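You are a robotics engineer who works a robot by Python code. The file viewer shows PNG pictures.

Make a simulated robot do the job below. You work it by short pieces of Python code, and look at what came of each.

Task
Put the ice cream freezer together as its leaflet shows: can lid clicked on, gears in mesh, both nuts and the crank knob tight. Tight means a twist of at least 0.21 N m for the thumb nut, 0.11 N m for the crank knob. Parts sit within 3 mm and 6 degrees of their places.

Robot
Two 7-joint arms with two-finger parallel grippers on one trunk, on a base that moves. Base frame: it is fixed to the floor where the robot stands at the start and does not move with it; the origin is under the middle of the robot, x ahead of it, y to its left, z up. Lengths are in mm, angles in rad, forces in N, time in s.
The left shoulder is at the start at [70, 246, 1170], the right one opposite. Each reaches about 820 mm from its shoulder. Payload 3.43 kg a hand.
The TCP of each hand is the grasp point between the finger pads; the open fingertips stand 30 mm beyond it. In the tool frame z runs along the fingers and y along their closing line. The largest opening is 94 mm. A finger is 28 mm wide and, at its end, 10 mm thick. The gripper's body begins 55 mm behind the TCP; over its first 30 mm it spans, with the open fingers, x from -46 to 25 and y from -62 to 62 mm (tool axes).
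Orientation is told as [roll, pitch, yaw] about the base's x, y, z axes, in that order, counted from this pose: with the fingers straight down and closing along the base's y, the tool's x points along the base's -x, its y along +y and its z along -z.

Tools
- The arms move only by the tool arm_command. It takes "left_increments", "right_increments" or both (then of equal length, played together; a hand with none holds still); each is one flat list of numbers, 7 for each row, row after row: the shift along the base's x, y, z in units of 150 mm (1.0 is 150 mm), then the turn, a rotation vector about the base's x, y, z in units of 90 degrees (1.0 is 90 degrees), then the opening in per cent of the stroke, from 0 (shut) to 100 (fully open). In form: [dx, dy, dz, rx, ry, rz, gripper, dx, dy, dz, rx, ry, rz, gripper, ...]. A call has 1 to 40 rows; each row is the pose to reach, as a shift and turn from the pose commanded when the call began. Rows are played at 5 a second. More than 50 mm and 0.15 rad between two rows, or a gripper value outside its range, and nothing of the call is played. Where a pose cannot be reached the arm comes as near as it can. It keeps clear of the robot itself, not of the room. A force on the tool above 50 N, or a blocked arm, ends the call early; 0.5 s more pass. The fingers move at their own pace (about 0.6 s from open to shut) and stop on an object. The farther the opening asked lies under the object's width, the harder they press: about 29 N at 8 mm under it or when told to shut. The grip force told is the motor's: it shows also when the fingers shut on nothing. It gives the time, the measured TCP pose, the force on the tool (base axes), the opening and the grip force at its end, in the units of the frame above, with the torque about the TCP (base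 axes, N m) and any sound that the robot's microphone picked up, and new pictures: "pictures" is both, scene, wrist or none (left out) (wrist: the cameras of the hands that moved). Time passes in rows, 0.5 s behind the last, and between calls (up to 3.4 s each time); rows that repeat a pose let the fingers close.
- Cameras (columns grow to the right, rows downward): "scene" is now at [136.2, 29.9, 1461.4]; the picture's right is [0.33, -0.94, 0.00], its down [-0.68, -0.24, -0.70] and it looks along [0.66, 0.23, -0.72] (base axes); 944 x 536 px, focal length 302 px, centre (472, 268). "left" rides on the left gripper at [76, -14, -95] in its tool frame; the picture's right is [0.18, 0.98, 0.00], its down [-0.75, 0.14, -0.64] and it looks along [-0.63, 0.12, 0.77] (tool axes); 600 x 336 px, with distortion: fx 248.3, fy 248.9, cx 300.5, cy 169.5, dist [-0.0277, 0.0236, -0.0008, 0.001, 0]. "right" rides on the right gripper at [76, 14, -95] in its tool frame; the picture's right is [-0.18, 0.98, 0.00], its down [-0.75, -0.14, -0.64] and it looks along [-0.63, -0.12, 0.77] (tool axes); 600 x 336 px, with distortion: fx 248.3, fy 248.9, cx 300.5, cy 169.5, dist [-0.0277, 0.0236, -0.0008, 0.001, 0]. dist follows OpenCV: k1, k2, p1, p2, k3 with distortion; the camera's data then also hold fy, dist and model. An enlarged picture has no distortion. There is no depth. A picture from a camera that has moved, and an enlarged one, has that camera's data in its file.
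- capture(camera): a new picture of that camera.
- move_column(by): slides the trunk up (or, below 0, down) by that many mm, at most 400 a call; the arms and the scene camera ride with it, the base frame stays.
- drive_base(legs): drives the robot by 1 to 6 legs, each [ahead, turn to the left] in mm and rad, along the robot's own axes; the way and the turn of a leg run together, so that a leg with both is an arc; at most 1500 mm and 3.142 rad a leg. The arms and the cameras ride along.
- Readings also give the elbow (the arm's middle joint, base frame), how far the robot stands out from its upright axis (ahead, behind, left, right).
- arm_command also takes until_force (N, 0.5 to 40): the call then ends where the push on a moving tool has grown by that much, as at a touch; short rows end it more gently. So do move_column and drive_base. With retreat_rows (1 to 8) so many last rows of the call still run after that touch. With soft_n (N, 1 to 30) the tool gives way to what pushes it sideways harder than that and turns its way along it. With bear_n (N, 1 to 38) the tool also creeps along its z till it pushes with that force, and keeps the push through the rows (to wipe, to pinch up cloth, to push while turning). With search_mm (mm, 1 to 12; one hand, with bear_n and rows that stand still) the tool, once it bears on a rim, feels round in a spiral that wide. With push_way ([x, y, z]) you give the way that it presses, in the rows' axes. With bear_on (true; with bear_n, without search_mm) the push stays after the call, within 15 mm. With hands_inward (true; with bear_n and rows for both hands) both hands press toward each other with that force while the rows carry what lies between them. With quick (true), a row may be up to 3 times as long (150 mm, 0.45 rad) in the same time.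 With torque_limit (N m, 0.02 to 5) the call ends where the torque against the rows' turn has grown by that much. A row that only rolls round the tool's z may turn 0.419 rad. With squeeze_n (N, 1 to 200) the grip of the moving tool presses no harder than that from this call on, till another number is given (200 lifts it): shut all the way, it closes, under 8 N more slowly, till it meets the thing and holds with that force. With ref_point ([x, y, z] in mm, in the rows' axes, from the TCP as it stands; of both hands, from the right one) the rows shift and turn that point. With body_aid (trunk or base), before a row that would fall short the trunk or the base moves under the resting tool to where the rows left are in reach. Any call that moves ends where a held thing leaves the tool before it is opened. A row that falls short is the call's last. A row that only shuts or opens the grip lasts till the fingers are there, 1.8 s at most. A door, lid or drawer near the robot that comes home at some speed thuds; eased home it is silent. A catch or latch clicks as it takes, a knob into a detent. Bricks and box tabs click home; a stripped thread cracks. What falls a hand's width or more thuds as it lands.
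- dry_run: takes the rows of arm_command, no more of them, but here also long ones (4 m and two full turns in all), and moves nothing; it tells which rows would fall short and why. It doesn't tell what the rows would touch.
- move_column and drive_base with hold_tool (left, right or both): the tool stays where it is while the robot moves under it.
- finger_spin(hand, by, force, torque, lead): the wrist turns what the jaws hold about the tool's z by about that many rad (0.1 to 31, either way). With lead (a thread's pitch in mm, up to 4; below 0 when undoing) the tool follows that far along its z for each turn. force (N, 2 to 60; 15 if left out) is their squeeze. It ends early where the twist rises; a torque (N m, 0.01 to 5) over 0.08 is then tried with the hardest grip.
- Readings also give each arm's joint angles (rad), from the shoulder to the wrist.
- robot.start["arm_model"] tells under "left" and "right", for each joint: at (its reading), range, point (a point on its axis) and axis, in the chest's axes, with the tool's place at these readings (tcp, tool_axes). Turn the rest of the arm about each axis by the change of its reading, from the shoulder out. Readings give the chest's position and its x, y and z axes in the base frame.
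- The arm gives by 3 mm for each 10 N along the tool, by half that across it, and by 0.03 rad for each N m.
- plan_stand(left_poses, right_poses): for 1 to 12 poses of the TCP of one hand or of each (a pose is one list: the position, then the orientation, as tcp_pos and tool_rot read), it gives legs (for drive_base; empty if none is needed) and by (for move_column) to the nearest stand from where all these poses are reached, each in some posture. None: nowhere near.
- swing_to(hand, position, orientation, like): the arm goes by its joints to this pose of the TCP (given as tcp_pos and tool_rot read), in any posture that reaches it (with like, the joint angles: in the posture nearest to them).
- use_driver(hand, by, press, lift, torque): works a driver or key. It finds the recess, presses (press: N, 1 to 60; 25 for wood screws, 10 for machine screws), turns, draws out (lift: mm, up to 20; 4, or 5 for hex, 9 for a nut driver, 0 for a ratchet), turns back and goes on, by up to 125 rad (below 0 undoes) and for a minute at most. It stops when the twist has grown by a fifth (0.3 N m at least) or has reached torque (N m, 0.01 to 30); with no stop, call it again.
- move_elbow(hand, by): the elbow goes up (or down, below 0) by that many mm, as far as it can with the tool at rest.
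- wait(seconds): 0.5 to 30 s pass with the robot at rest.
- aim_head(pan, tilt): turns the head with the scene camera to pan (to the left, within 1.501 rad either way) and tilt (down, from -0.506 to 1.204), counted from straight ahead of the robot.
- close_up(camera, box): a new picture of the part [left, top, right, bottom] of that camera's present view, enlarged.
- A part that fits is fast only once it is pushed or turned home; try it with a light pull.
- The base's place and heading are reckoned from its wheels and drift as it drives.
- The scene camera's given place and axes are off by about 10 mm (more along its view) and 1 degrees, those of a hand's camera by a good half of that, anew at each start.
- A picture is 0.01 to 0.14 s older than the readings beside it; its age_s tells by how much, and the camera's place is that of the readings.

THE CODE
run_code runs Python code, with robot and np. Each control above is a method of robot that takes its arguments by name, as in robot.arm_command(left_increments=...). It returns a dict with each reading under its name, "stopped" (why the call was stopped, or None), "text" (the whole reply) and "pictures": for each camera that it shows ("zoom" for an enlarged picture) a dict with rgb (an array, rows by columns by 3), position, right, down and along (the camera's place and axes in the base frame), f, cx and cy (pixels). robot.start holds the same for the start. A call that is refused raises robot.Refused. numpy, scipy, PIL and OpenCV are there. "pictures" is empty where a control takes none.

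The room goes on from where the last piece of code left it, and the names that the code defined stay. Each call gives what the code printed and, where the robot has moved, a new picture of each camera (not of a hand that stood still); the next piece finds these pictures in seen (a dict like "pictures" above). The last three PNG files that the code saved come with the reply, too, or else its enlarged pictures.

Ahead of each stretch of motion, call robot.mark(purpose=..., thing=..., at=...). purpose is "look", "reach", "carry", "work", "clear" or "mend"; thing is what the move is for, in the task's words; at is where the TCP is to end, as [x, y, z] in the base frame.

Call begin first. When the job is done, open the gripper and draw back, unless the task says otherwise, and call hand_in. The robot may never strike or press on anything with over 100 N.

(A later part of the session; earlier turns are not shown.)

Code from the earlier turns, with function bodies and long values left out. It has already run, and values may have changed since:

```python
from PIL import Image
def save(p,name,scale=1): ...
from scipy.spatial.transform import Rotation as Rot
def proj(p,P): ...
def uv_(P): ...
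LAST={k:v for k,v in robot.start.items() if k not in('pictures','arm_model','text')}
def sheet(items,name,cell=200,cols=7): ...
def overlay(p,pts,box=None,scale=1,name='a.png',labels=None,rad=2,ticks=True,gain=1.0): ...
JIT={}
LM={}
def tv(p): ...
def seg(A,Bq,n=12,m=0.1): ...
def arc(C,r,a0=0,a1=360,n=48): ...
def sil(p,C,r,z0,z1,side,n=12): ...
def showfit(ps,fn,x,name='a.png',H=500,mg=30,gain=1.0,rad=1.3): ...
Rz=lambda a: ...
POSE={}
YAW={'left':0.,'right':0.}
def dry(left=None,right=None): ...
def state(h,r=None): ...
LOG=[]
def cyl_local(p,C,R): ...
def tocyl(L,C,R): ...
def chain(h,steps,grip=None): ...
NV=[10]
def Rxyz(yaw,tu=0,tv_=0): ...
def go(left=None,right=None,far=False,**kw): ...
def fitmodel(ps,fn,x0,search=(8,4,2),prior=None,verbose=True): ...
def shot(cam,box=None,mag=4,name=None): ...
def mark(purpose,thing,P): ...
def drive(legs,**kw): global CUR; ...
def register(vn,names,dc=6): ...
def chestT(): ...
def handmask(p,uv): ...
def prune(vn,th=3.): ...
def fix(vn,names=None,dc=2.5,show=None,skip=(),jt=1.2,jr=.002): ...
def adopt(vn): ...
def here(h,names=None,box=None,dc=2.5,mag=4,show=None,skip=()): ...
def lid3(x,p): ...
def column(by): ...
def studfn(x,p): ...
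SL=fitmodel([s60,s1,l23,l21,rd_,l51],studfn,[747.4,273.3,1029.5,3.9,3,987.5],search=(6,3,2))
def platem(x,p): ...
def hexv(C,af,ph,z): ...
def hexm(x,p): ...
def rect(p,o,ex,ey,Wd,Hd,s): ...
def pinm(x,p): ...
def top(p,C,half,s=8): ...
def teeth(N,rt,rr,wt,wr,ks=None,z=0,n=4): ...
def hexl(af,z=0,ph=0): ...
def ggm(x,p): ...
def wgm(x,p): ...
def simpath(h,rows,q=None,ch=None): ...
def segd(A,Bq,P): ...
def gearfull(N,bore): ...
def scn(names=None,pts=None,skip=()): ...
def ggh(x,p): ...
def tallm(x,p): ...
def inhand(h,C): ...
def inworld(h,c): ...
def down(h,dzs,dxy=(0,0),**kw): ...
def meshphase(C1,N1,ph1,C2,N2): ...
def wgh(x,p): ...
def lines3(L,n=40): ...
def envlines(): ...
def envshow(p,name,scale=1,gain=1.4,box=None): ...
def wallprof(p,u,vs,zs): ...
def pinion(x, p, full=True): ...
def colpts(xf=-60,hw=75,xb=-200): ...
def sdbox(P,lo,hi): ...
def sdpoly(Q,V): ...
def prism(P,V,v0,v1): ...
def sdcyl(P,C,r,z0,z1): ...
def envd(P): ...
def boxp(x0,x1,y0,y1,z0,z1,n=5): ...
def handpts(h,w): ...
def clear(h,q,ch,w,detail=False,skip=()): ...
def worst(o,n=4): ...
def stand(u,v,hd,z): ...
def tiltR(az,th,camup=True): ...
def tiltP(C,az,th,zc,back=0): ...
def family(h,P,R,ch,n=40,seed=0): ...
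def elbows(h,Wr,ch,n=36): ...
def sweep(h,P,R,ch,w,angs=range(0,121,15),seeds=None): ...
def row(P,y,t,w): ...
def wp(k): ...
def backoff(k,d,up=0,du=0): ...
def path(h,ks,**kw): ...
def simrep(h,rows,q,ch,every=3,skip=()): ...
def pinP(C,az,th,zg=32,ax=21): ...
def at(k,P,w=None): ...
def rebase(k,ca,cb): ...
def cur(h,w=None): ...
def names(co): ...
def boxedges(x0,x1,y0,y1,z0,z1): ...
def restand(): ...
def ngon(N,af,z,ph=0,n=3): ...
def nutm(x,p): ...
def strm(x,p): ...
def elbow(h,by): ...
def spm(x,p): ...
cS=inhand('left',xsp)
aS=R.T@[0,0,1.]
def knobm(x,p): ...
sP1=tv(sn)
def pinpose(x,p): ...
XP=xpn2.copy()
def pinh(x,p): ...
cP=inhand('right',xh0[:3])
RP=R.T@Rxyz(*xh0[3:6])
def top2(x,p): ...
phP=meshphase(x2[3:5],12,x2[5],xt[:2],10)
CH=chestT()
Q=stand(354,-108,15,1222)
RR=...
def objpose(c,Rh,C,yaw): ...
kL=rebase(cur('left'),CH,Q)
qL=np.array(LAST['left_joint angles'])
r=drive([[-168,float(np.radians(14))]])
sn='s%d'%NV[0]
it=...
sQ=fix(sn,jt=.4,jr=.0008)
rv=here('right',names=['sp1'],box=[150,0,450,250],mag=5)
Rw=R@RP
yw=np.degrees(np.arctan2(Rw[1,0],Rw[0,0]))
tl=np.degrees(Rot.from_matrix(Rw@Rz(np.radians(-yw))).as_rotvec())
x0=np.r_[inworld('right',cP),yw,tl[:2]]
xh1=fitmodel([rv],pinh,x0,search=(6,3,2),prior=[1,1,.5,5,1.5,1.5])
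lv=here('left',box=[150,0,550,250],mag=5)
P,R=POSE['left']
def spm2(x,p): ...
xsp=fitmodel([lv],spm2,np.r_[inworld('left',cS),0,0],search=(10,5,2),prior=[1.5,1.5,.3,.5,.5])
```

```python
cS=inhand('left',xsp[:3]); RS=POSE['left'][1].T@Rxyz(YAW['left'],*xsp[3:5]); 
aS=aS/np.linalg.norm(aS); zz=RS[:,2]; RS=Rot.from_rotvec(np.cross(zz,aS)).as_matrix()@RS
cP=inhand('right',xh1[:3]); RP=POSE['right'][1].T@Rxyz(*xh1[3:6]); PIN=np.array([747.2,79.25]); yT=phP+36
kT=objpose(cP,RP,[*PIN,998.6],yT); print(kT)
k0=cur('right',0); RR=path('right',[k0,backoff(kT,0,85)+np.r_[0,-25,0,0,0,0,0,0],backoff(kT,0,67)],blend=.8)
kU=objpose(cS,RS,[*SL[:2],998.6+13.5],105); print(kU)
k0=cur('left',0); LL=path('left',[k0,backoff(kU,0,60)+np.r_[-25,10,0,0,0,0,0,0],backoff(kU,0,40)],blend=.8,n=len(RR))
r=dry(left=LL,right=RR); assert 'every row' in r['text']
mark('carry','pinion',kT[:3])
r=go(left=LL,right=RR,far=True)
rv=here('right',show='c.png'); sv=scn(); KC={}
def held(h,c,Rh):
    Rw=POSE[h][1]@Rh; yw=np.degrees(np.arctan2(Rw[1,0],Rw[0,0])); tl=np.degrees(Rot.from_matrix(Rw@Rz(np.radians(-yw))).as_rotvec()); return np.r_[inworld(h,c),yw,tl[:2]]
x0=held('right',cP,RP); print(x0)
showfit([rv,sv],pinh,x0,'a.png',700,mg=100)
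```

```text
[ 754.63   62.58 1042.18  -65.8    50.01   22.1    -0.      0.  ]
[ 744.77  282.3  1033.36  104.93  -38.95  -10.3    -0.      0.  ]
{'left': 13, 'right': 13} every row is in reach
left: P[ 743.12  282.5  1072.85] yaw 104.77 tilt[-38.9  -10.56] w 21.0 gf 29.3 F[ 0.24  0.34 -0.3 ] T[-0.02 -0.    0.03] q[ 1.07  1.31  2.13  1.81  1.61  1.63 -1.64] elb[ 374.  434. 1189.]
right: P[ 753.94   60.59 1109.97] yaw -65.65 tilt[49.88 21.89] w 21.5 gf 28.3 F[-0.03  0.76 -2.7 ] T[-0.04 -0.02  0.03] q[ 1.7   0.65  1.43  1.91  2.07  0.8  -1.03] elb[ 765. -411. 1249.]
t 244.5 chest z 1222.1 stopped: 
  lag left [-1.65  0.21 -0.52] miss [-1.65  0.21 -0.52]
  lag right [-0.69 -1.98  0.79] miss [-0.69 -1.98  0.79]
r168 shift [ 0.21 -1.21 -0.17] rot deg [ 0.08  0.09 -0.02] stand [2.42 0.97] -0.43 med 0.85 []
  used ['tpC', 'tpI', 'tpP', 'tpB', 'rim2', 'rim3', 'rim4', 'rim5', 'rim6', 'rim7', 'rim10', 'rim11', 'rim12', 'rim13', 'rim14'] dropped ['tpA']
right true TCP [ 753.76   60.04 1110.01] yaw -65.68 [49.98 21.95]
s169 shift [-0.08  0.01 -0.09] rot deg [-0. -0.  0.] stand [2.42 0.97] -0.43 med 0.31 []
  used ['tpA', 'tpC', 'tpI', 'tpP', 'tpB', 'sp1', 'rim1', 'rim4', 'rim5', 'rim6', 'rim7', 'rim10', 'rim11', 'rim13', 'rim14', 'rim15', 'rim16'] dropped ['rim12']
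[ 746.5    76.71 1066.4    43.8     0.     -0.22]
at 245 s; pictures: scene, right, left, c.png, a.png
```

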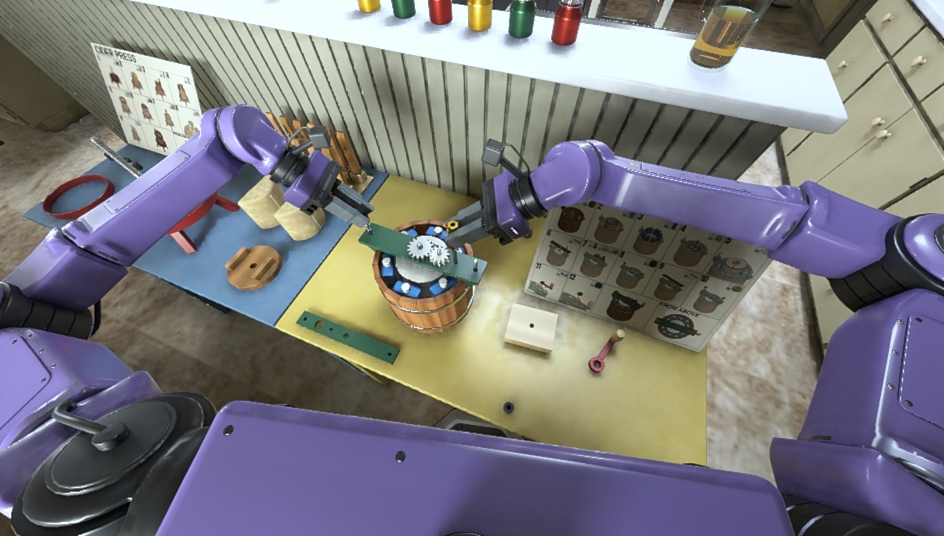

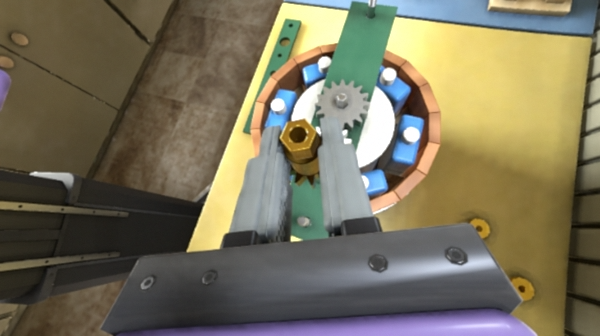

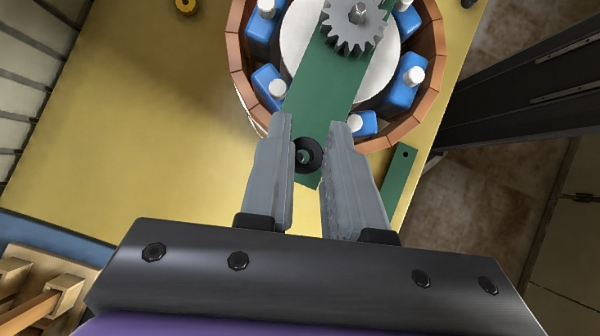

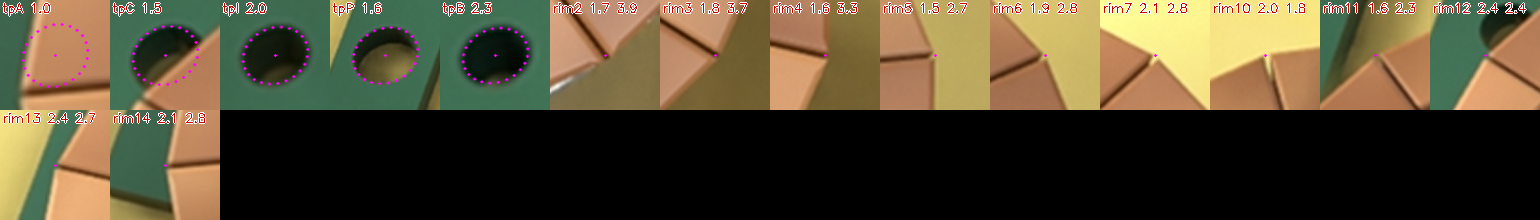

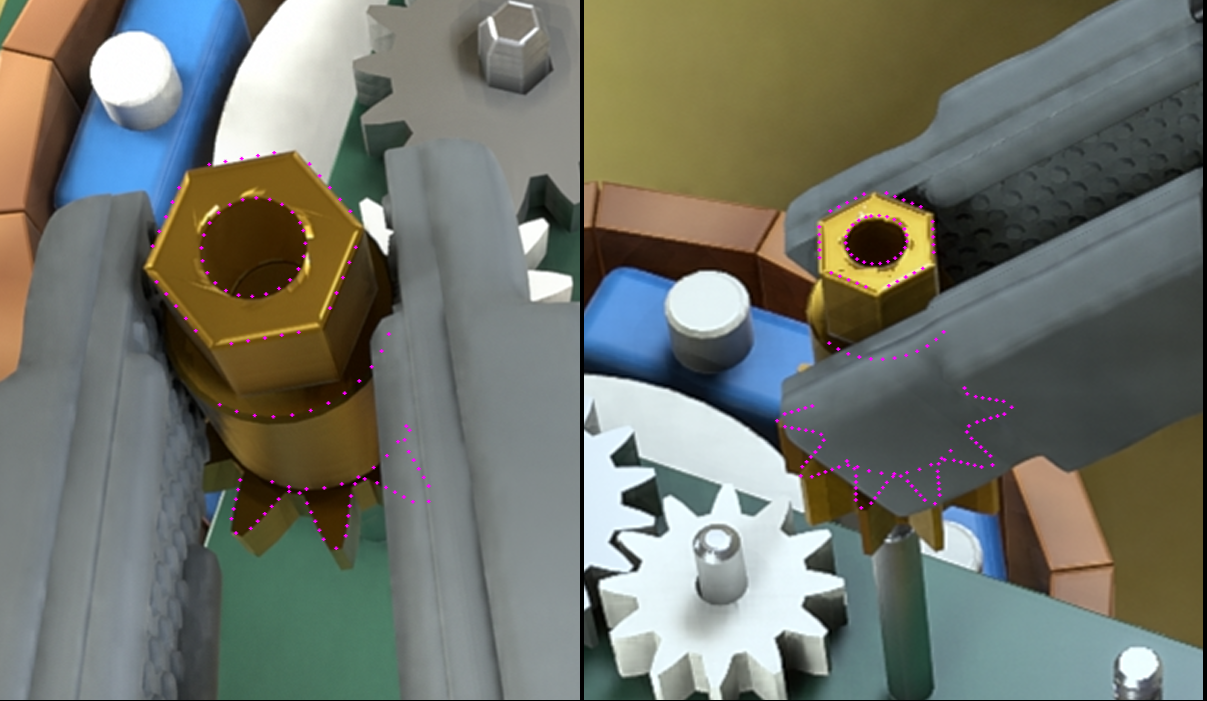

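```python
def pinh2(x,p):
    if p['cam']!='scene': return pinh(x,p)
    C=np.array(x[:3]); Rm=Rxyz(*x[3:6]); q=cyl_local(p,C,Rm); rs,zs_,af,zt,hp=XP[6:11]; e=q['position']; ea=np.degrees(np.arctan2(e[1],e[0])); key=(id(p),'pinh2')
    if key not in KC: KC[key]=[k for k in range(10) if abs((36*k-ea+180)%360-180)<65]
    L=[arc([0,0,zt],4.3,0,350,24)]+hexl(af,zt,hp)
    for k in KC[key]:
        Rk=Rz(np.radians(36*k)); a,t=seg([17.6,-.85,0],[17.6,.85,0],2,.3); L.append((a@Rk.T,t@Rk.T))
        s=1 if ((36*k-ea+180)%360-180)>0 else -1
        a,t=seg([17.6,s*.85,0],[17.6,s*.85,6],4,.2); L.append((a@Rk.T,t@Rk.T))
        a,t=seg([13,-s*2.2,0],[17.6,-s*.85,0],3,.3); L.append((a@Rk.T,t@Rk.T))
    return tocyl(L,C,Rm)
KC={}; xh2=fitmodel([rv,sv],pinh2,x0,search=(4,3,2),prior=[1,1,1,3,.7,.7])
def pinlow(x,p): e=p['position'][:2]-x[:2]; ea=np.degrees(np.arctan2(e[1],e[0])); return [sil(p,x[:2],3.93,1001,1045,s) for s in(-1,1)]+[arc([*x[:2],998.6],3.93,ea-80,ea+80,10)]
xpl=fitmodel([sv,sP1],pinlow,PIN,search=(3,2),prior=[1,1])
showfit([sv],lambda x,p:pinh2(x,p)+pinlow(xpl,p),xh2,'a.png',700,mg=30)
```

```text
[ 746.58   76.66 1065.95   43.76   -0.14   -0.54] med res 0.43 n 201
[747.2  79.3] med res 0.27 n 67
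at 245 s; pictures: a.png
```

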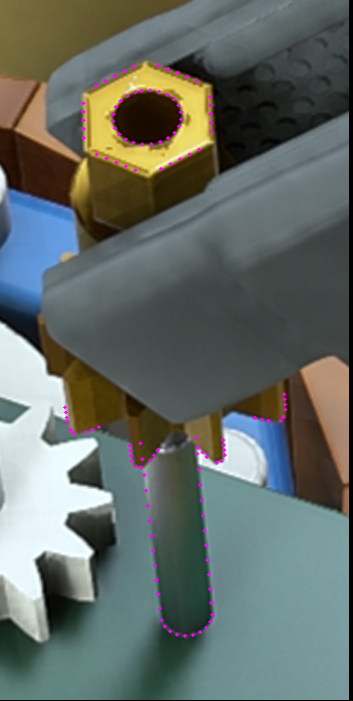

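```python
state('right'); print(xh2,PIN)
cP=inhand('right',xh2[:3]); RP=POSE['right'][1].T@Rxyz(xh2[3],-.05,-.35)
kT=objpose(cP,RP,[747.2,79.3,1061.8],yT); print(kT)
mark('carry','pinion',kT[:3]-[0,0,63])
r=go(right=path('right',[cur('right',0),kT],n=2))
rv=here('right',skip=('tpA',)); sv=scn(skip=('rim12',)); KC={}
x0=held('right',cP,RP); print(x0)
xh3=fitmodel([rv,sv],pinh2,x0,search=(4,3,2),prior=[1,1,1,3,.7,.7])
showfit([sv],lambda x,p:pinh2(x,p)+pinlow(xpl,p),xh3,'a.png',600,mg=30)
```

```text
right: P[ 753.76   60.04 1110.01] yaw -65.68 tilt[49.98 21.95] w 21.5 gf 28.3 F[-0.03  0.76 -2.7 ] T[-0.04 -0.02  0.03] q[ 1.7   0.65  1.43  1.91  2.07  0.8  -1.03] elb[ 765. -411. 1249.]
[ 746.58   76.66 1065.95   43.76   -0.14   -0.54] [747.2   79.25]
[ 754.66   62.64 1105.8   -65.81   50.06   22.23   -0.      0.  ]
right: P[ 755.69   63.73 1106.13] yaw -65.95 tilt[50.3  22.39] w 21.5 gf 29.1 F[ 0.27 -0.96 -1.4 ] T[-0.02 -0.02 -0.03] q[ 1.68  0.64  1.44  1.89  2.08  0.8  -1.04] elb[ 764. -407. 1244.]
t 245.4 chest z 1222.1 stopped: 
  lag right [ 0.35 -0.9   1.12] miss [1.03 1.08 0.33]
r170 shift [-0.06 -1.56 -1.18] rot deg [ 0.01 -0.02  0.02] stand [2.42 0.97] -0.43 med 0.68 []
  used ['tpC', 'tpI', 'tpP', 'tpB', 'rim2', 'rim3', 'rim4', 'rim5', 'rim6', 'rim7', 'rim10', 'rim11', 'rim12', 'rim13', 'rim14'] dropped []
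right true TCP [ 755.45   63.27 1105.58] yaw -65.95 [50.3  22.37]
s171 shift [-0.1   0.03 -0.15] rot deg [0.   0.   0.01] stand [2.42 0.97] -0.43 med 0.39 []
  used ['tpA', 'tpC', 'tpI', 'tpP', 'tpB', 'sp1', 'rim1', 'rim5', 'rim6', 'rim7', 'rim10', 'rim11', 'rim13', 'rim14', 'rim15', 'rim16'] dropped []
[ 747.83   80.09 1061.67   43.72    0.2     0.24]
[ 747.84   80.14 1061.58   43.67    0.17    0.05] med res 0.45 n 202
at 245 s; pictures: scene, right, a.png
```

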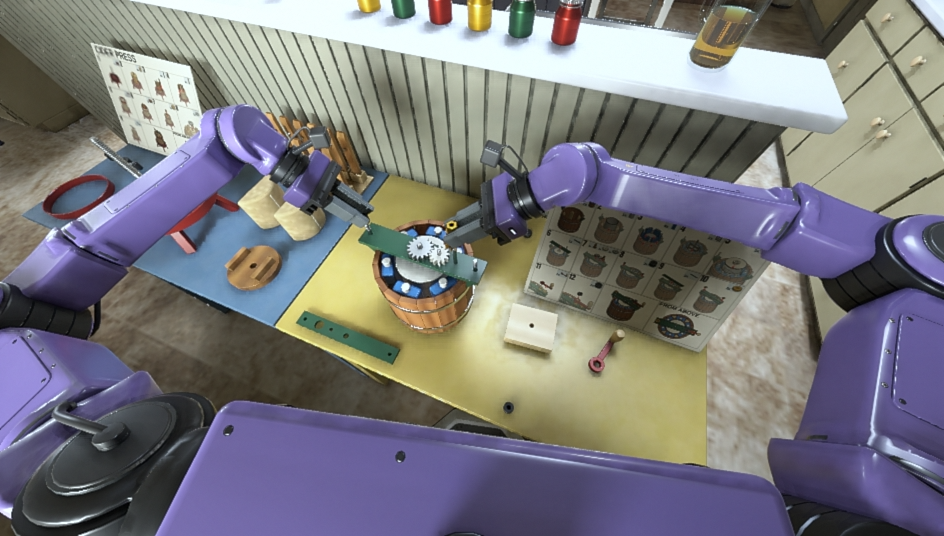

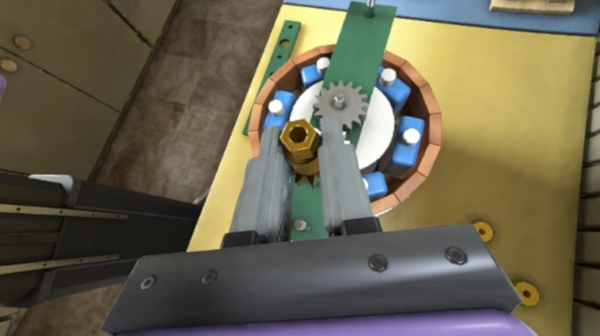

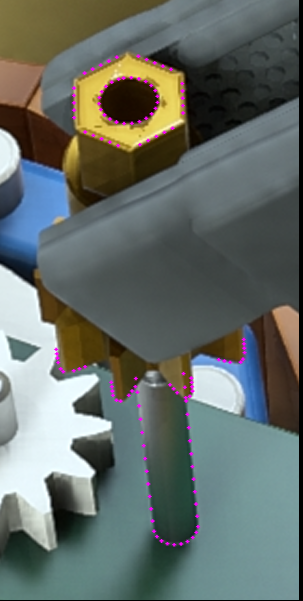

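```python
r=down('right',(.5,2,4,7,11,16,21,26,31,36,41,46,50,53,57,60,62,64,66),(-.45,-.55),until_force=6)
rv=here('right',skip=('tpA',)); sv=scn(skip=('rim12',)); print(held('right',cP,RP))
uv=proj(sv,[747,79,1020]); overlay(sv,[],[uv[0]-220,uv[1]-170,uv[0]+220,uv[1]+130],2.5,'a.png')
```

```text
right: P[ 753.78   62.03 1092.07] yaw -65.95 tilt[50.34 22.42] w 21.5 gf 29.2 F[0.2  0.24 0.5 ] T[ 0.03 -0.   -0.01] q[ 1.65  0.64  1.43  1.89  2.06  0.78 -1.05] elb[ 766. -406. 1234.]
t 247.5 chest z 1222.0 stopped: stopped in row 8 (right hand): the force on the tool changed by as much as was asked; the commanded pose now l
r172 shift [ 0.55 -0.16 -0.91] rot deg [ 0.06  0.03 -0.  ] stand [2.42 0.97] -0.43 med 0.83 []
  used ['tpC', 'tpI', 'tpP', 'tpB', 'rim2', 'rim3', 'rim4', 'rim5', 'rim6', 'rim7', 'rim10', 'rim11', 'rim12', 'rim13', 'rim14'] dropped []
right true TCP [ 754.25   63.01 1092.22] yaw -65.93 [50.38 22.45]
s173 shift [-0.21  0.04 -0.06] rot deg [-0.   -0.01  0.  ] stand [2.42 0.97] -0.43 med 0.37 []
  used ['tpA', 'tpC', 'tpI', 'tpP', 'tpB', 'sp1', 'nut1', 'rim1', 'rim4', 'rim5', 'rim6', 'rim7', 'rim10', 'rim11', 'rim13', 'rim14', 'rim15', 'rim16'] dropped []
[ 746.57   79.89 1048.34   43.75    0.28    0.3 ]
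at 247 s; pictures: scene, right, a.png
```

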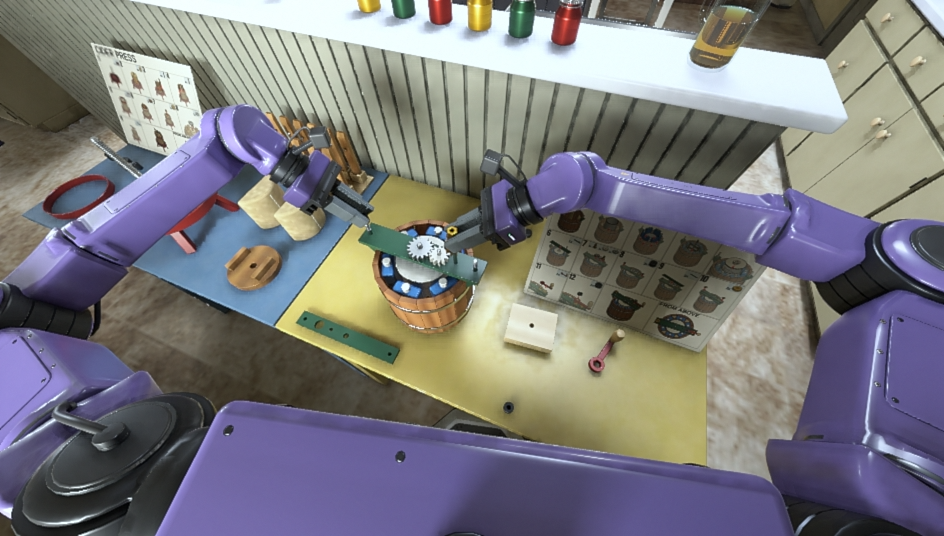

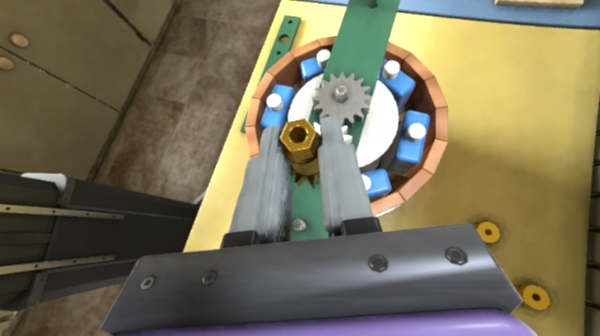

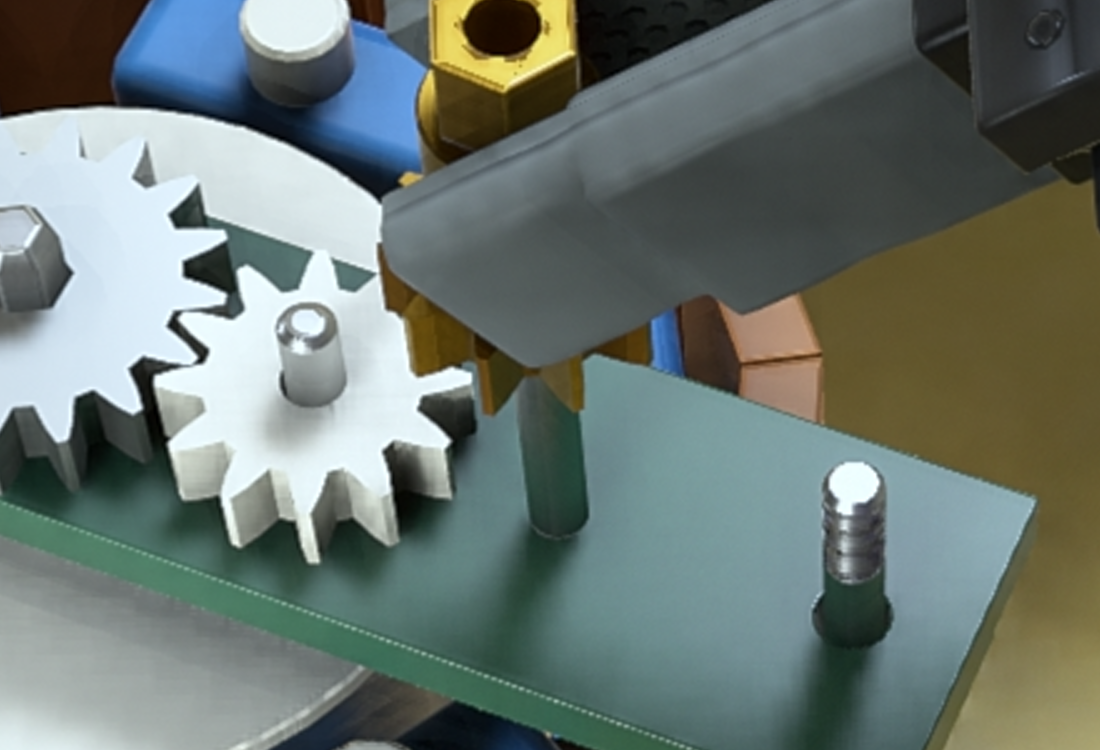

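```python
KC={}; x0=held('right',cP,RP)
xh4=fitmodel([rv,sv],pinh2,x0,search=(4,3,2),prior=[1,1,1,3,1,1])
def pinlow2(x,p): e=p['position'][:2]-x[:2]; ea=np.degrees(np.arctan2(e[1],e[0])); return [sil(p,x[:2],3.93,1001,1025,s) for s in(-1,1)]+[arc([*x[:2],998.6],3.93,ea-80,ea+80,10)]
xpl2=fitmodel([sv],pinlow2,PIN,search=(3,2),prior=[1,1])
NV[0]+=1; vn='r%d'%NV[0]; shot('right',[265,105,335,200],6,vn); JIT[vn]=JIT['r172']; rz=tv(vn)
Image.fromarray(np.hstack([showfit([sv],lambda x,p:pinh2(x,p)+pinlow2(xpl2,p),xh4,None,600,mg=30),showfit([rz],pinh,xh4,None,600,mg=30,gain=1.6)])).save('a.png')
print(LOG[-1][:1500])
```

```text
[ 746.65   79.93 1048.35   43.58    0.25    0.04] med res 0.44 n 201
[747.32  79.26] med res 0.27 n 34
time_s: 247.5
left_tcp_pos: [586.1, 531.5, 1074.7]
left_tool_rot: [-0.004, 0.701, 2.208]
left_ft_force: [0.7, -0.3, -0.3]
left_ft_torque: [-0.01, -0.01, 0.03]
left_gripper_width: 21.0
left_gripper_force: 28.6
left_joint angles: [1.072, 1.309, 2.133, 1.808, 1.613, 1.628, -1.637]
left_elbow: [190.9, 539.0, 1187.0]
right_tcp_pos: [676.2, 333.5, 1092.4]
right_tool_rot: [0.0, 0.963, -0.774]
right_ft_force: [0.1, 0.3, 0.5]
right_ft_torque: [0.03, 0.01, -0.01]
right_gripper_width: 21.5
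right_gripper_force: 29.2
right_joint angles: [1.651, 0.642, 1.428, 1.89, 2.065, 0.778, -1.047]
right_elbow: [861.0, -100.5, 1234.2]
right joints allow a turn about the tool's z of: [4.538, -1.92]
trunk travel left (down, up): [-802.0, 38.0]
robot x, y, heading: [370.5, 30.2, 0.642]
stands out: [525.0, 272.0, 589.0, 461.0]
chest position: [368.9, 25.3, 1222.0]
chest axes: [[0.8015, 0.598, -0.0001], [-0.598, 0.8015, 0.0], [0.0, 0.0001, 1.0]]
head pan, tilt: [0.12, 1.028]
stopped in row 8 (right hand): the force on the tool changed by as much as was asked; the commanded pose now lies on the row's line, as far along as the tool got
at 247 s; pictures: a.png
```

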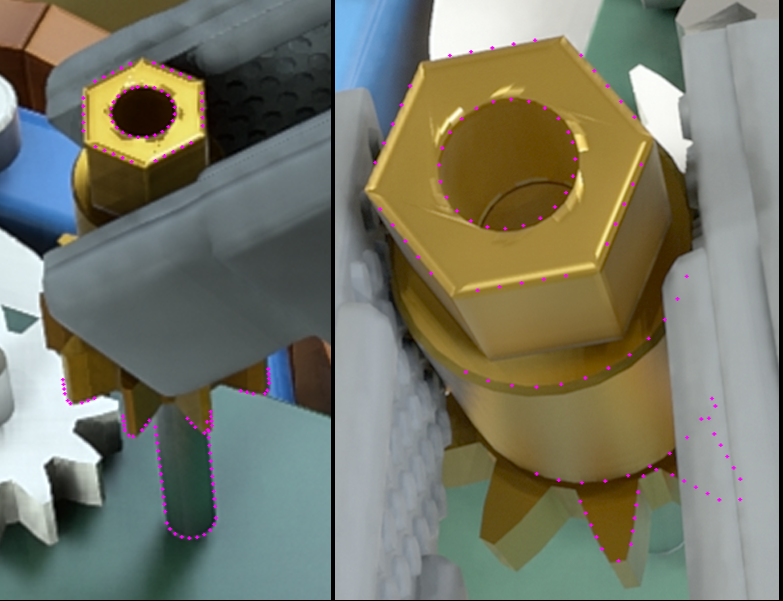

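```python
r=go(right=chain('right',[([.55,-.55,1.2],1),([0,0,0],1)]))
rv=here('right',skip=('tpA',)); sv=scn(skip=('rim12',)); KC={}; x0=held('right',cP,RP); print(x0)
xh4=fitmodel([rv,sv],pinh2,x0,search=(4,3,2),prior=[1,1,1,3,1,1]); save(sv,'a.png',.3)
```

```text
right: P[ 754.56   62.5  1092.48] yaw -65.96 tilt[50.19 22.4 ] w 21.5 gf 29.0 F[ 0.72 -0.07 -2.  ] T[-0.03 -0.01  0.04] q[ 1.65  0.64  1.43  1.89  2.06  0.78 -1.05] elb[ 764. -406. 1239.]
t 248.0 chest z 1222.1 stopped: 
  lag right [-0.24  0.04 -0.94] miss [-0.24  0.04 -0.94]
r175 shift [ 0.4  -0.09 -0.84] rot deg [ 0.06 -0.   -0.02] stand [2.42 0.97] -0.43 med 1.16 []
  used ['tpC', 'tpI', 'tpP', 'tpB', 'rim2', 'rim3', 'rim4', 'rim5', 'rim6', 'rim7', 'rim10', 'rim11', 'rim12', 'rim13', 'rim14'] dropped []
right true TCP [ 754.66   62.69 1092.42] yaw -65.98 [50.28 22.37]
s176 shift [-0.18  0.01 -0.1 ] rot deg [-0.   -0.01  0.  ] stand [2.42 0.97] -0.43 med 0.47 []
  used ['tpA', 'tpC', 'tpI', 'tpP', 'tpB', 'sp1', 'nut1', 'rim1', 'rim4', 'rim5', 'rim6', 'rim7', 'rim10', 'rim11', 'rim13', 'rim14', 'rim15', 'rim16'] dropped []
[ 747.02   79.48 1048.5    43.7     0.17    0.26]
[ 747.07   79.49 1048.55   43.64    0.12    0.05] med res 0.27 n 202
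at 248 s; pictures: scene, a.png
```

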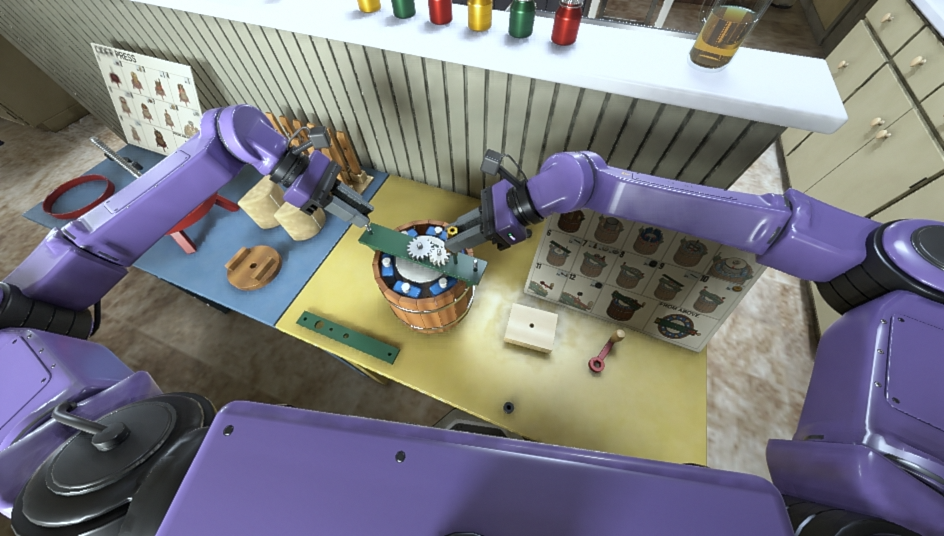

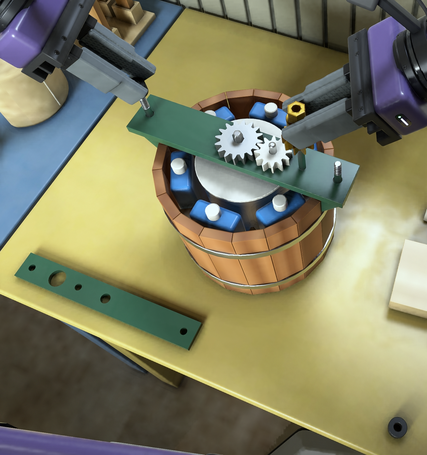

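```python
r=down('right',(.5,2,4,7,11,16,21,26,31,35,38,41,45,48,50,52,54),(.6,-.3),until_force=8)
rv=here('right',skip=('tpA',)); sv=scn(skip=('rim12',)); KC={}; x0=held('right',cP,RP); print(x0)
uv=proj(sv,[747,79,1020]); overlay(sv,[],[uv[0]-220,uv[1]-170,uv[0]+220,uv[1]+130],2.5,'a.png')
```

```text
right: P[ 755.8    63.05 1041.61] yaw -65.83 tilt[50.57 22.28] w 21.5 gf 29.1 F[ 0.47 -0.18  6.7 ] T[0.02 0.   0.02] q[ 1.55  0.63  1.39  1.87  2.04  0.72 -1.1 ] elb[ 767. -403. 1215.]
t 251.7 chest z 1221.3 stopped: 
  lag right [0.31 0.7  2.25] miss [0.54 0.66 3.19]
r177 shift [-0.02 -0.81  0.49] rot deg [-0.13  0.02  0.  ] stand [2.42 0.97] -0.43 med 0.51 []
  used ['tpP', 'rim2', 'rim3', 'rim4', 'rim5', 'rim6', 'rim7', 'rim11', 'rim12', 'rim13', 'rim14', 'rim15', 'nut2'] dropped []
right true TCP [ 755.28   62.25 1042.46] yaw -65.85 [50.47 22.27]
s178 shift [-0.06 -0.01 -0.12] rot deg [-0. -0.  0.] stand [2.42 0.97] -0.43 med 0.42 []
  used ['tpA', 'tpC', 'tpI', 'tpP', 'tpB', 'sp1', 'rim3', 'rim4', 'rim5', 'rim6', 'rim7', 'rim10', 'rim11', 'rim13', 'rim14', 'rim15', 'rim16'] dropped []
[747.77  79.21 998.58  43.71   0.38   0.09]
at 252 s; pictures: scene, right, a.png
```

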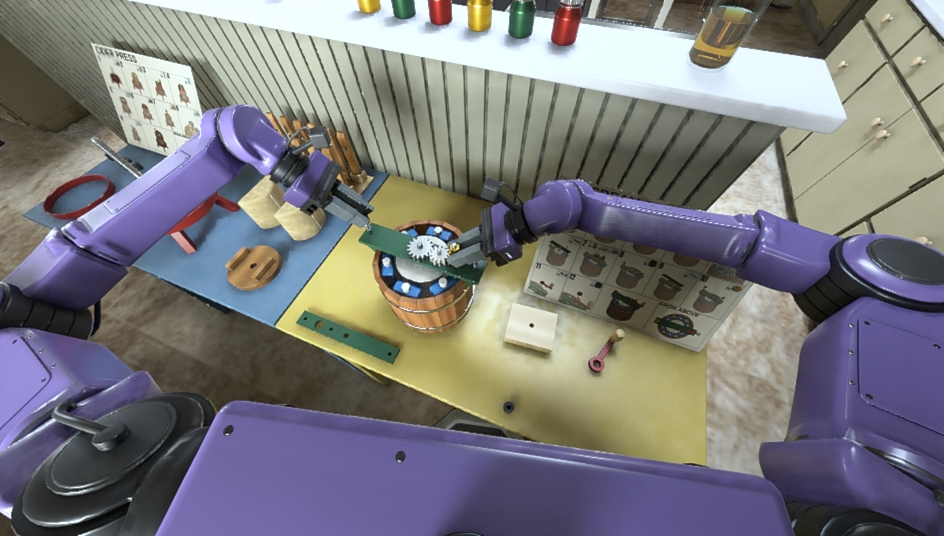

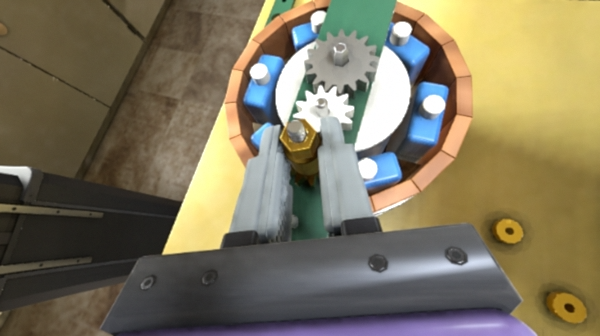

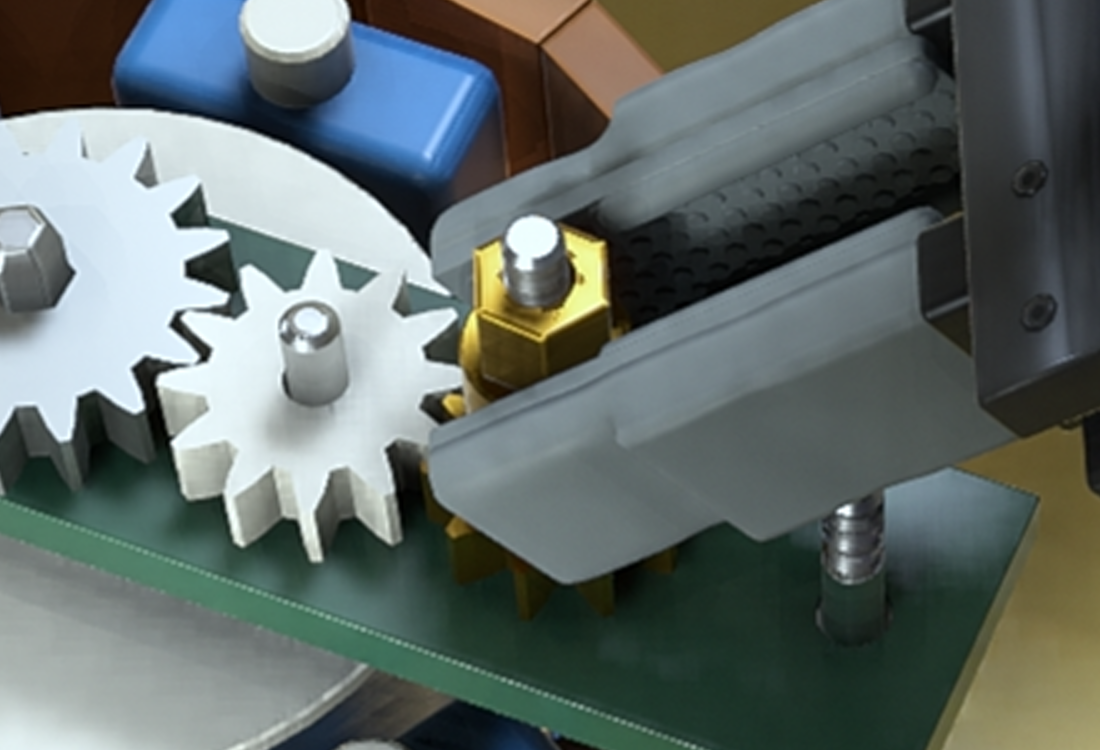

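```python
mark('clear','pinion',backoff(cur('right'),60)[:3])
r=go(right=chain('right',[([0,0,1.8],1),([0,0,0],1,0,38)]))
SP1=uv_(LM['sp1']); z3=np.zeros(3); kG=row([*SP1[:2],831.5],-80,z3,34)
k0=cur('right'); k2=at(k0,[690,-70,1050]); k2[4:7]*=.5; k2[3]=-72
RR=path('right',[k0,backoff(k0,45,12),k2,backoff(kG,120)+np.r_[12,0,0,0,0,0,0,0],backoff(kG,40)],blend=.7); simrep('right',RR,np.array(LAST['right_joint angles']),chestT(),2)
r=dry(right=RR); assert 'every row' in r['text']
mark('reach','spacer',kG[:3])
r=go(right=RR,far=True)
sv=scn(skip=('rim12','sp1')); sGears=sv; uv=proj(sv,[747,150,1010]); overlay(sv,[],[uv[0]-450,uv[1]-250,uv[0]+400,uv[1]+220],1.8,'a.png')
lv=here('left',skip=('tpA',),show='c.png'); print(held('left',cS,RS))
```

```text
right: P[ 753.72   62.67 1041.38] yaw -65.93 tilt[50.16 22.24] w 38.2 gf 0.1 F[-0.07 -0.19  0.2 ] T[-0.01  0.   -0.01] q[ 1.56  0.63  1.39  1.87  2.03  0.72 -1.09] elb[ 768. -405. 1215.]
t 252.6 chest z 1221.1 stopped: 
  lag right [-1.25  1.12 -0.62] miss [-1.56  0.42 -2.88]
0 [ 758.   54. 1052.  -66.] elb [ 764. -415. 1216.] q [ 1.57  0.67  1.4   1.89  2.04  0.75 -1.11] err 0 [(('tips', 'tub'), 44.0), (('body', 'bridge'), 46.9), (('fing', 'tub'), 55.6)]
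2 [ 749.    4. 1072.  -67.] elb [ 748. -452. 1249.] q [ 1.72  0.8   1.34  2.04  1.96  0.85 -0.99] err 0 [(('tips', 'tub'), 67.0), (('fing', 'tub'), 84.4), (('body', 'bridge'), 92.3)]
4 [ 710.  -45. 1057.  -70.] elb [ 732. -471. 1282.] q [ 1.92  0.87  1.21  2.25  1.73  0.95 -0.72] err 0 [(('tips', 'tub'), 85.2), (('fing', 'tub'), 101.2), (('body', 'bridge'), 108.8)]
6 [ 664.  -79. 1027.  -74.] elb [ 731. -459. 1306.] q [ 2.03  0.81  1.09  2.43  1.5   1.04 -0.39] err 0 [(('body', 'bridge'), 105.6), (('tips', 'tub'), 112.6), (('body', 'studs'), 117.4)]
8 [610. -98. 979. -78.] elb [ 742. -428. 1126.] q [ 1.15  0.7   1.68  2.49  0.62  1.95 -0.4 ] err 4 [(('cam', 'bridge'), 108.9), (('body', 'bridge'), 111.0), (('cam', 'studs'), 129.2)]
10 [ 573. -110.  914.  -80.] elb [ 717. -411. 1064.] q [ 0.91  0.6   1.55  2.48  0.16  2.17 -0.42] err 0 [(('cam', 'tub'), 123.5), (('cam', 'bridge'), 129.2), (('body', 'bridge'), 144.6)]
12 [ 567. -110.  872.  -80.] elb [ 702. -417. 1047.] q [ 0.83  0.61  1.47  2.41  0.08  2.06 -0.4 ] err 0 [(('cam', 'tub'), 122.0), (('body', 'table'), 127.5), (('cam', 'bridge'), 135.2)]
{'right': 13} every row is in reach
right: P[ 568.79 -107.29  868.92] yaw -80.01 tilt[0.   0.25] w 33.5 gf 0.0 F[-0.36  1.    0.5 ] T[0.   0.   0.01] q[1.81 0.15 0.82 2.39 0.89 1.07 0.51] elb[ 768. -275. 1270.]
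t 255.7 chest z 1223.5 stopped: 
  lag right [ 1.71  2.3  -2.58] miss [ 1.71  2.3  -2.58]
s179 shift [-0.17  0.08 -0.1 ] rot deg [ 0.    0.01 -0.  ] stand [2.42 0.97] -0.43 med 0.35 []
  used ['tpA', 'tpC', 'tpI', 'tpP', 'tpB', 'nut1', 'rim1', 'rim2', 'rim3', 'rim4', 'rim5', 'rim6', 'rim7', 'rim10', 'rim11', 'rim13', 'rim14', 'rim15', 'rim16', 'nut2'] dropped []
l180 shift [-1.67  1.67 -0.28] rot deg [ 0.05 -0.   -0.09] stand [2.42 0.97] -0.43 med 0.48 []
  used ['rim5', 'rim6', 'rim7', 'rim11', 'rim12', 'rim13', 'rim14', 'rim15'] dropped []
left true TCP [ 743.79  282.51 1075.1 ] yaw 104.77 [-38.93 -10.47]
[ 746.29  273.87 1053.84  104.93    0.05   -0.25]
at 256 s; pictures: scene, right, a.png, c.png
```

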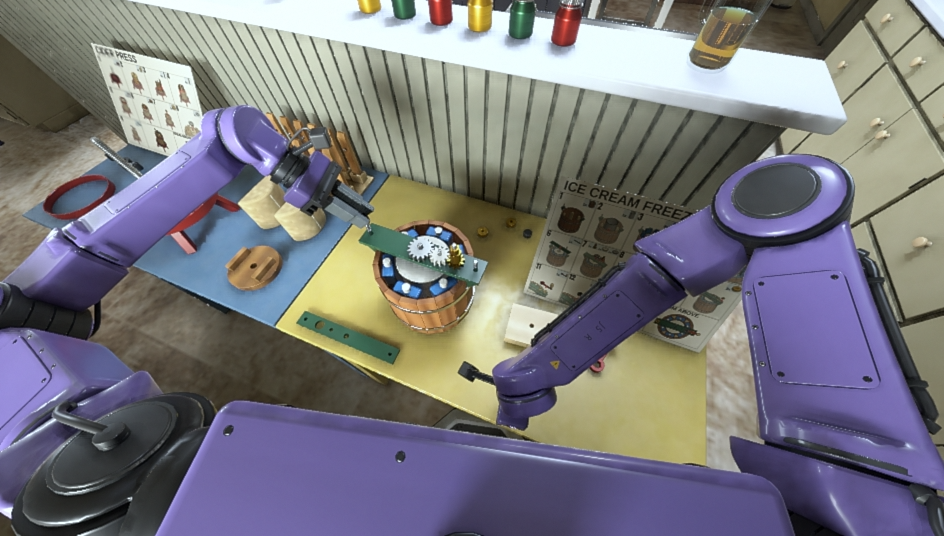

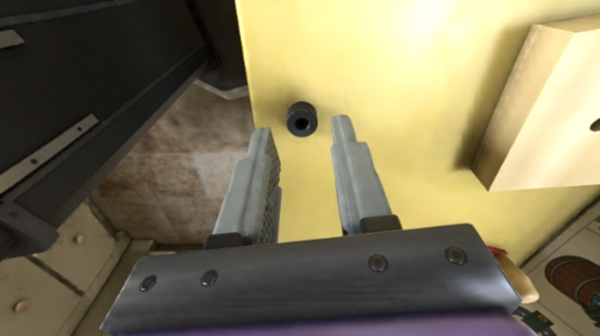

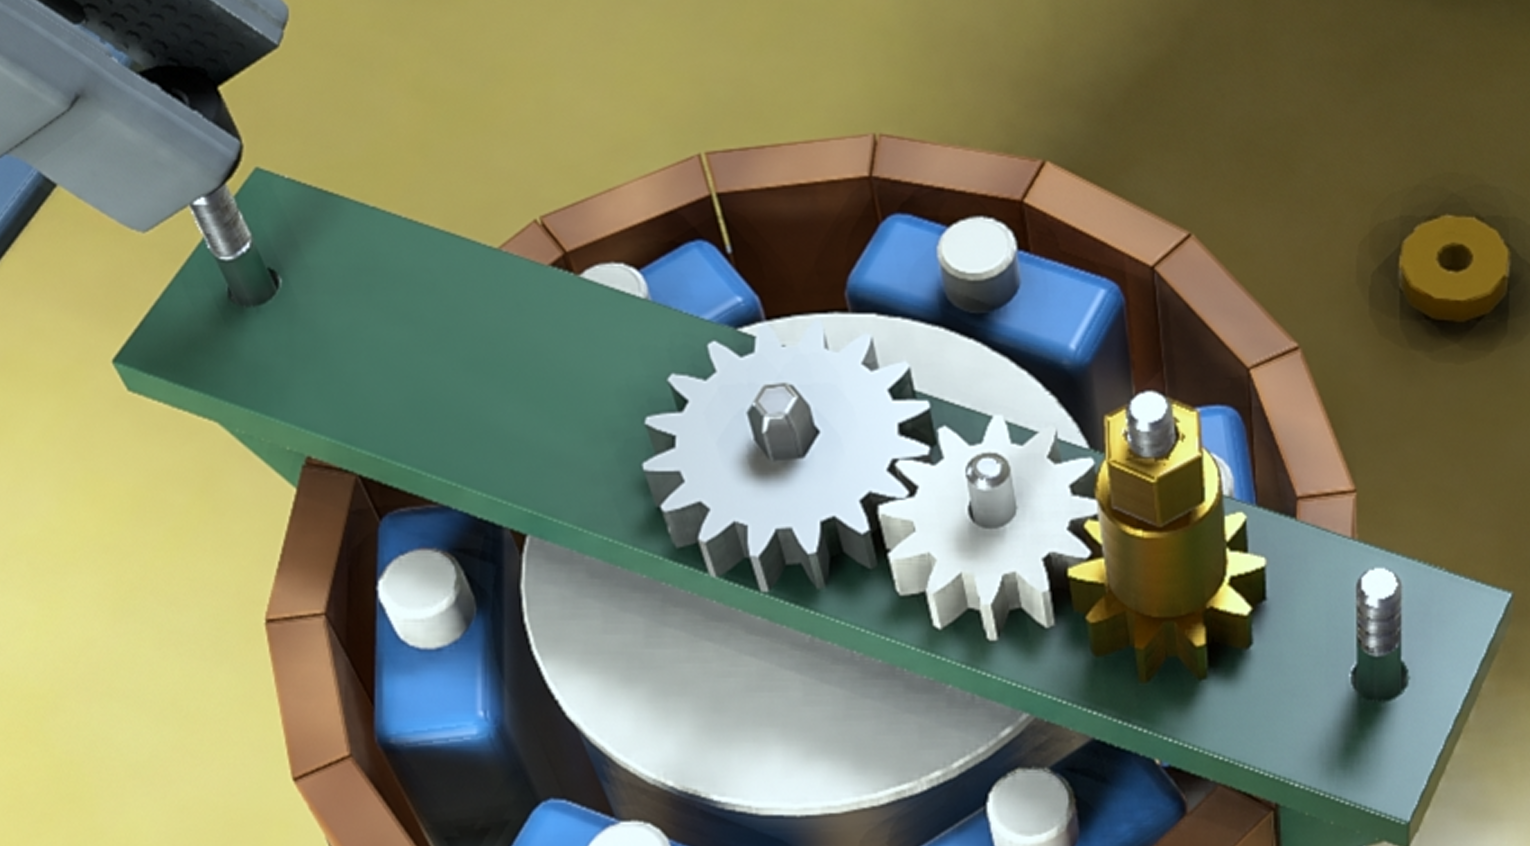

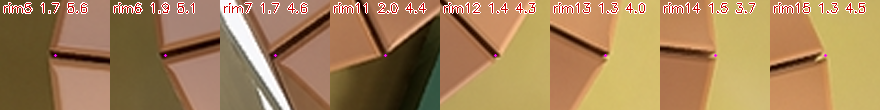

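```python
rv=here('right',names=['sp1'],box=[150,0,450,250],dc=4)
x0=held('left',cS,RS); xs_=fitmodel([lv],spm2,np.r_[x0[:3],x0[4:]],search=(5,3,2),prior=[1,1,.3,.3,.3])
overlay(lv,proj(lv,np.vstack([arc([*SL[:2],1029.8],3)[0],arc(xs_[:3],4.72)[0]])),[1060,460,1360,780],2.2,'a.png',gain=1.4,rad=1)
```

```text
r181 shift [-0.31 -0.49  0.26] rot deg [-0.01  0.01 -0.  ] stand [2.42 0.97] -0.43 med 0.07 []
  used ['sp1'] dropped []
right true TCP [ 568.75 -106.59  868.88] yaw -80.02 [-0.01  0.32]
[ 746.29  273.85 1053.77    0.06   -0.26] med res 0.30 n 44
at 256 s; pictures: a.png
```

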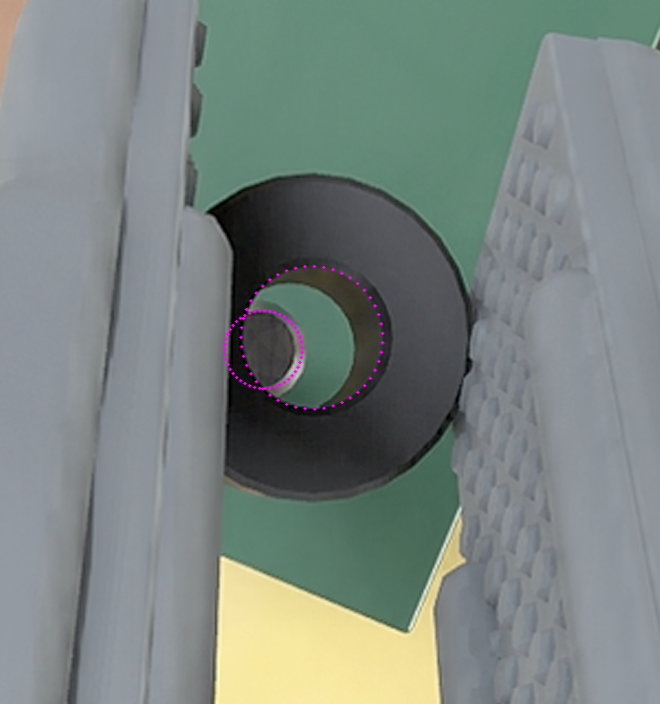

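```python
kl=cur('left'); kl[:2]+=[1.0,-.2]; dz=(3,7,10,13,17,22,27,32,37,40,42,44)
LL=np.array([kl-np.r_[0,0,d,0,0,0,0,0] for d in dz]); RR=path('right',[cur('right'),backoff(kG,15),kG],n=9,ease=False,blend=.1)
mark('carry','spacer',kU[:3])
r=go(left=LL,right=RR,until_force=5)
lv=here('left',skip=('tpA',)); print(held('left',cS,RS)); rv=here('right',names=['sp1'],box=[150,0,450,250],dc=4)
sv=scn(skip=('rim12','sp1')); uv=proj(sv,[747,273,1010]); overlay(sv,[],[uv[0]-150,uv[1]-150,uv[0]+150,uv[1]+100],3,'a.png')
```

```text
left: P[ 744.86  282.64 1035.43] yaw 104.92 tilt[-38.88 -10.65] w 21.0 gf 29.0 F[-0.01  0.54  0.1 ] T[ 0.01 -0.01  0.01] q[ 1.02  1.3   2.08  1.8   1.63  1.53 -1.66] elb[ 372.  434. 1181.]
right: P[ 564.83 -111.72  832.1 ] yaw -79.93 tilt[ 0.27 -0.19] w 33.5 gf 0.1 F[0.58 1.49 0.3 ] T[-0.02 -0.02 -0.04] q[1.71 0.1  0.74 2.33 0.76 1.06 0.58] elb[ 768. -259. 1244.]
t 258.9 chest z 1223.4 stopped: stopped in row 12 (left hand): the force on the tool changed by as much as was asked; the commanded pose now l
l182 shift [-0.75  1.21  0.58] rot deg [ 0.    0.01 -0.13] stand [2.42 0.97] -0.43 med 0.59 []
  used ['rim6', 'rim7', 'rim11', 'rim12', 'rim14'] dropped ['rim13']
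left true TCP [ 744.57  282.09 1035.05] yaw 104.80 [-38.9  -10.58]
[ 747.12  273.46 1013.79  104.99    0.07   -0.34]
r183 shift [ 0.03  0.1  -0.07] rot deg [ 0. -0.  0.] stand [2.42 0.97] -0.43 med 0.01 []
  used ['sp1'] dropped []
right true TCP [ 565.03 -111.3   831.46] yaw -79.96 [ 0.28 -0.19]
s184 shift [-0.15  0.01 -0.09] rot deg [ 0.    0.01 -0.01] stand [2.42 0.97] -0.43 med 0.39 []
  used ['tpA', 'tpC', 'tpI', 'tpP', 'tpB', 'nut1', 'rim1', 'rim2', 'rim3', 'rim4', 'rim5', 'rim6', 'rim7', 'rim10', 'rim11', 'rim13', 'rim14', 'rim15', 'rim16', 'nut2'] dropped []
at 259 s; pictures: scene, right, left, a.png
```

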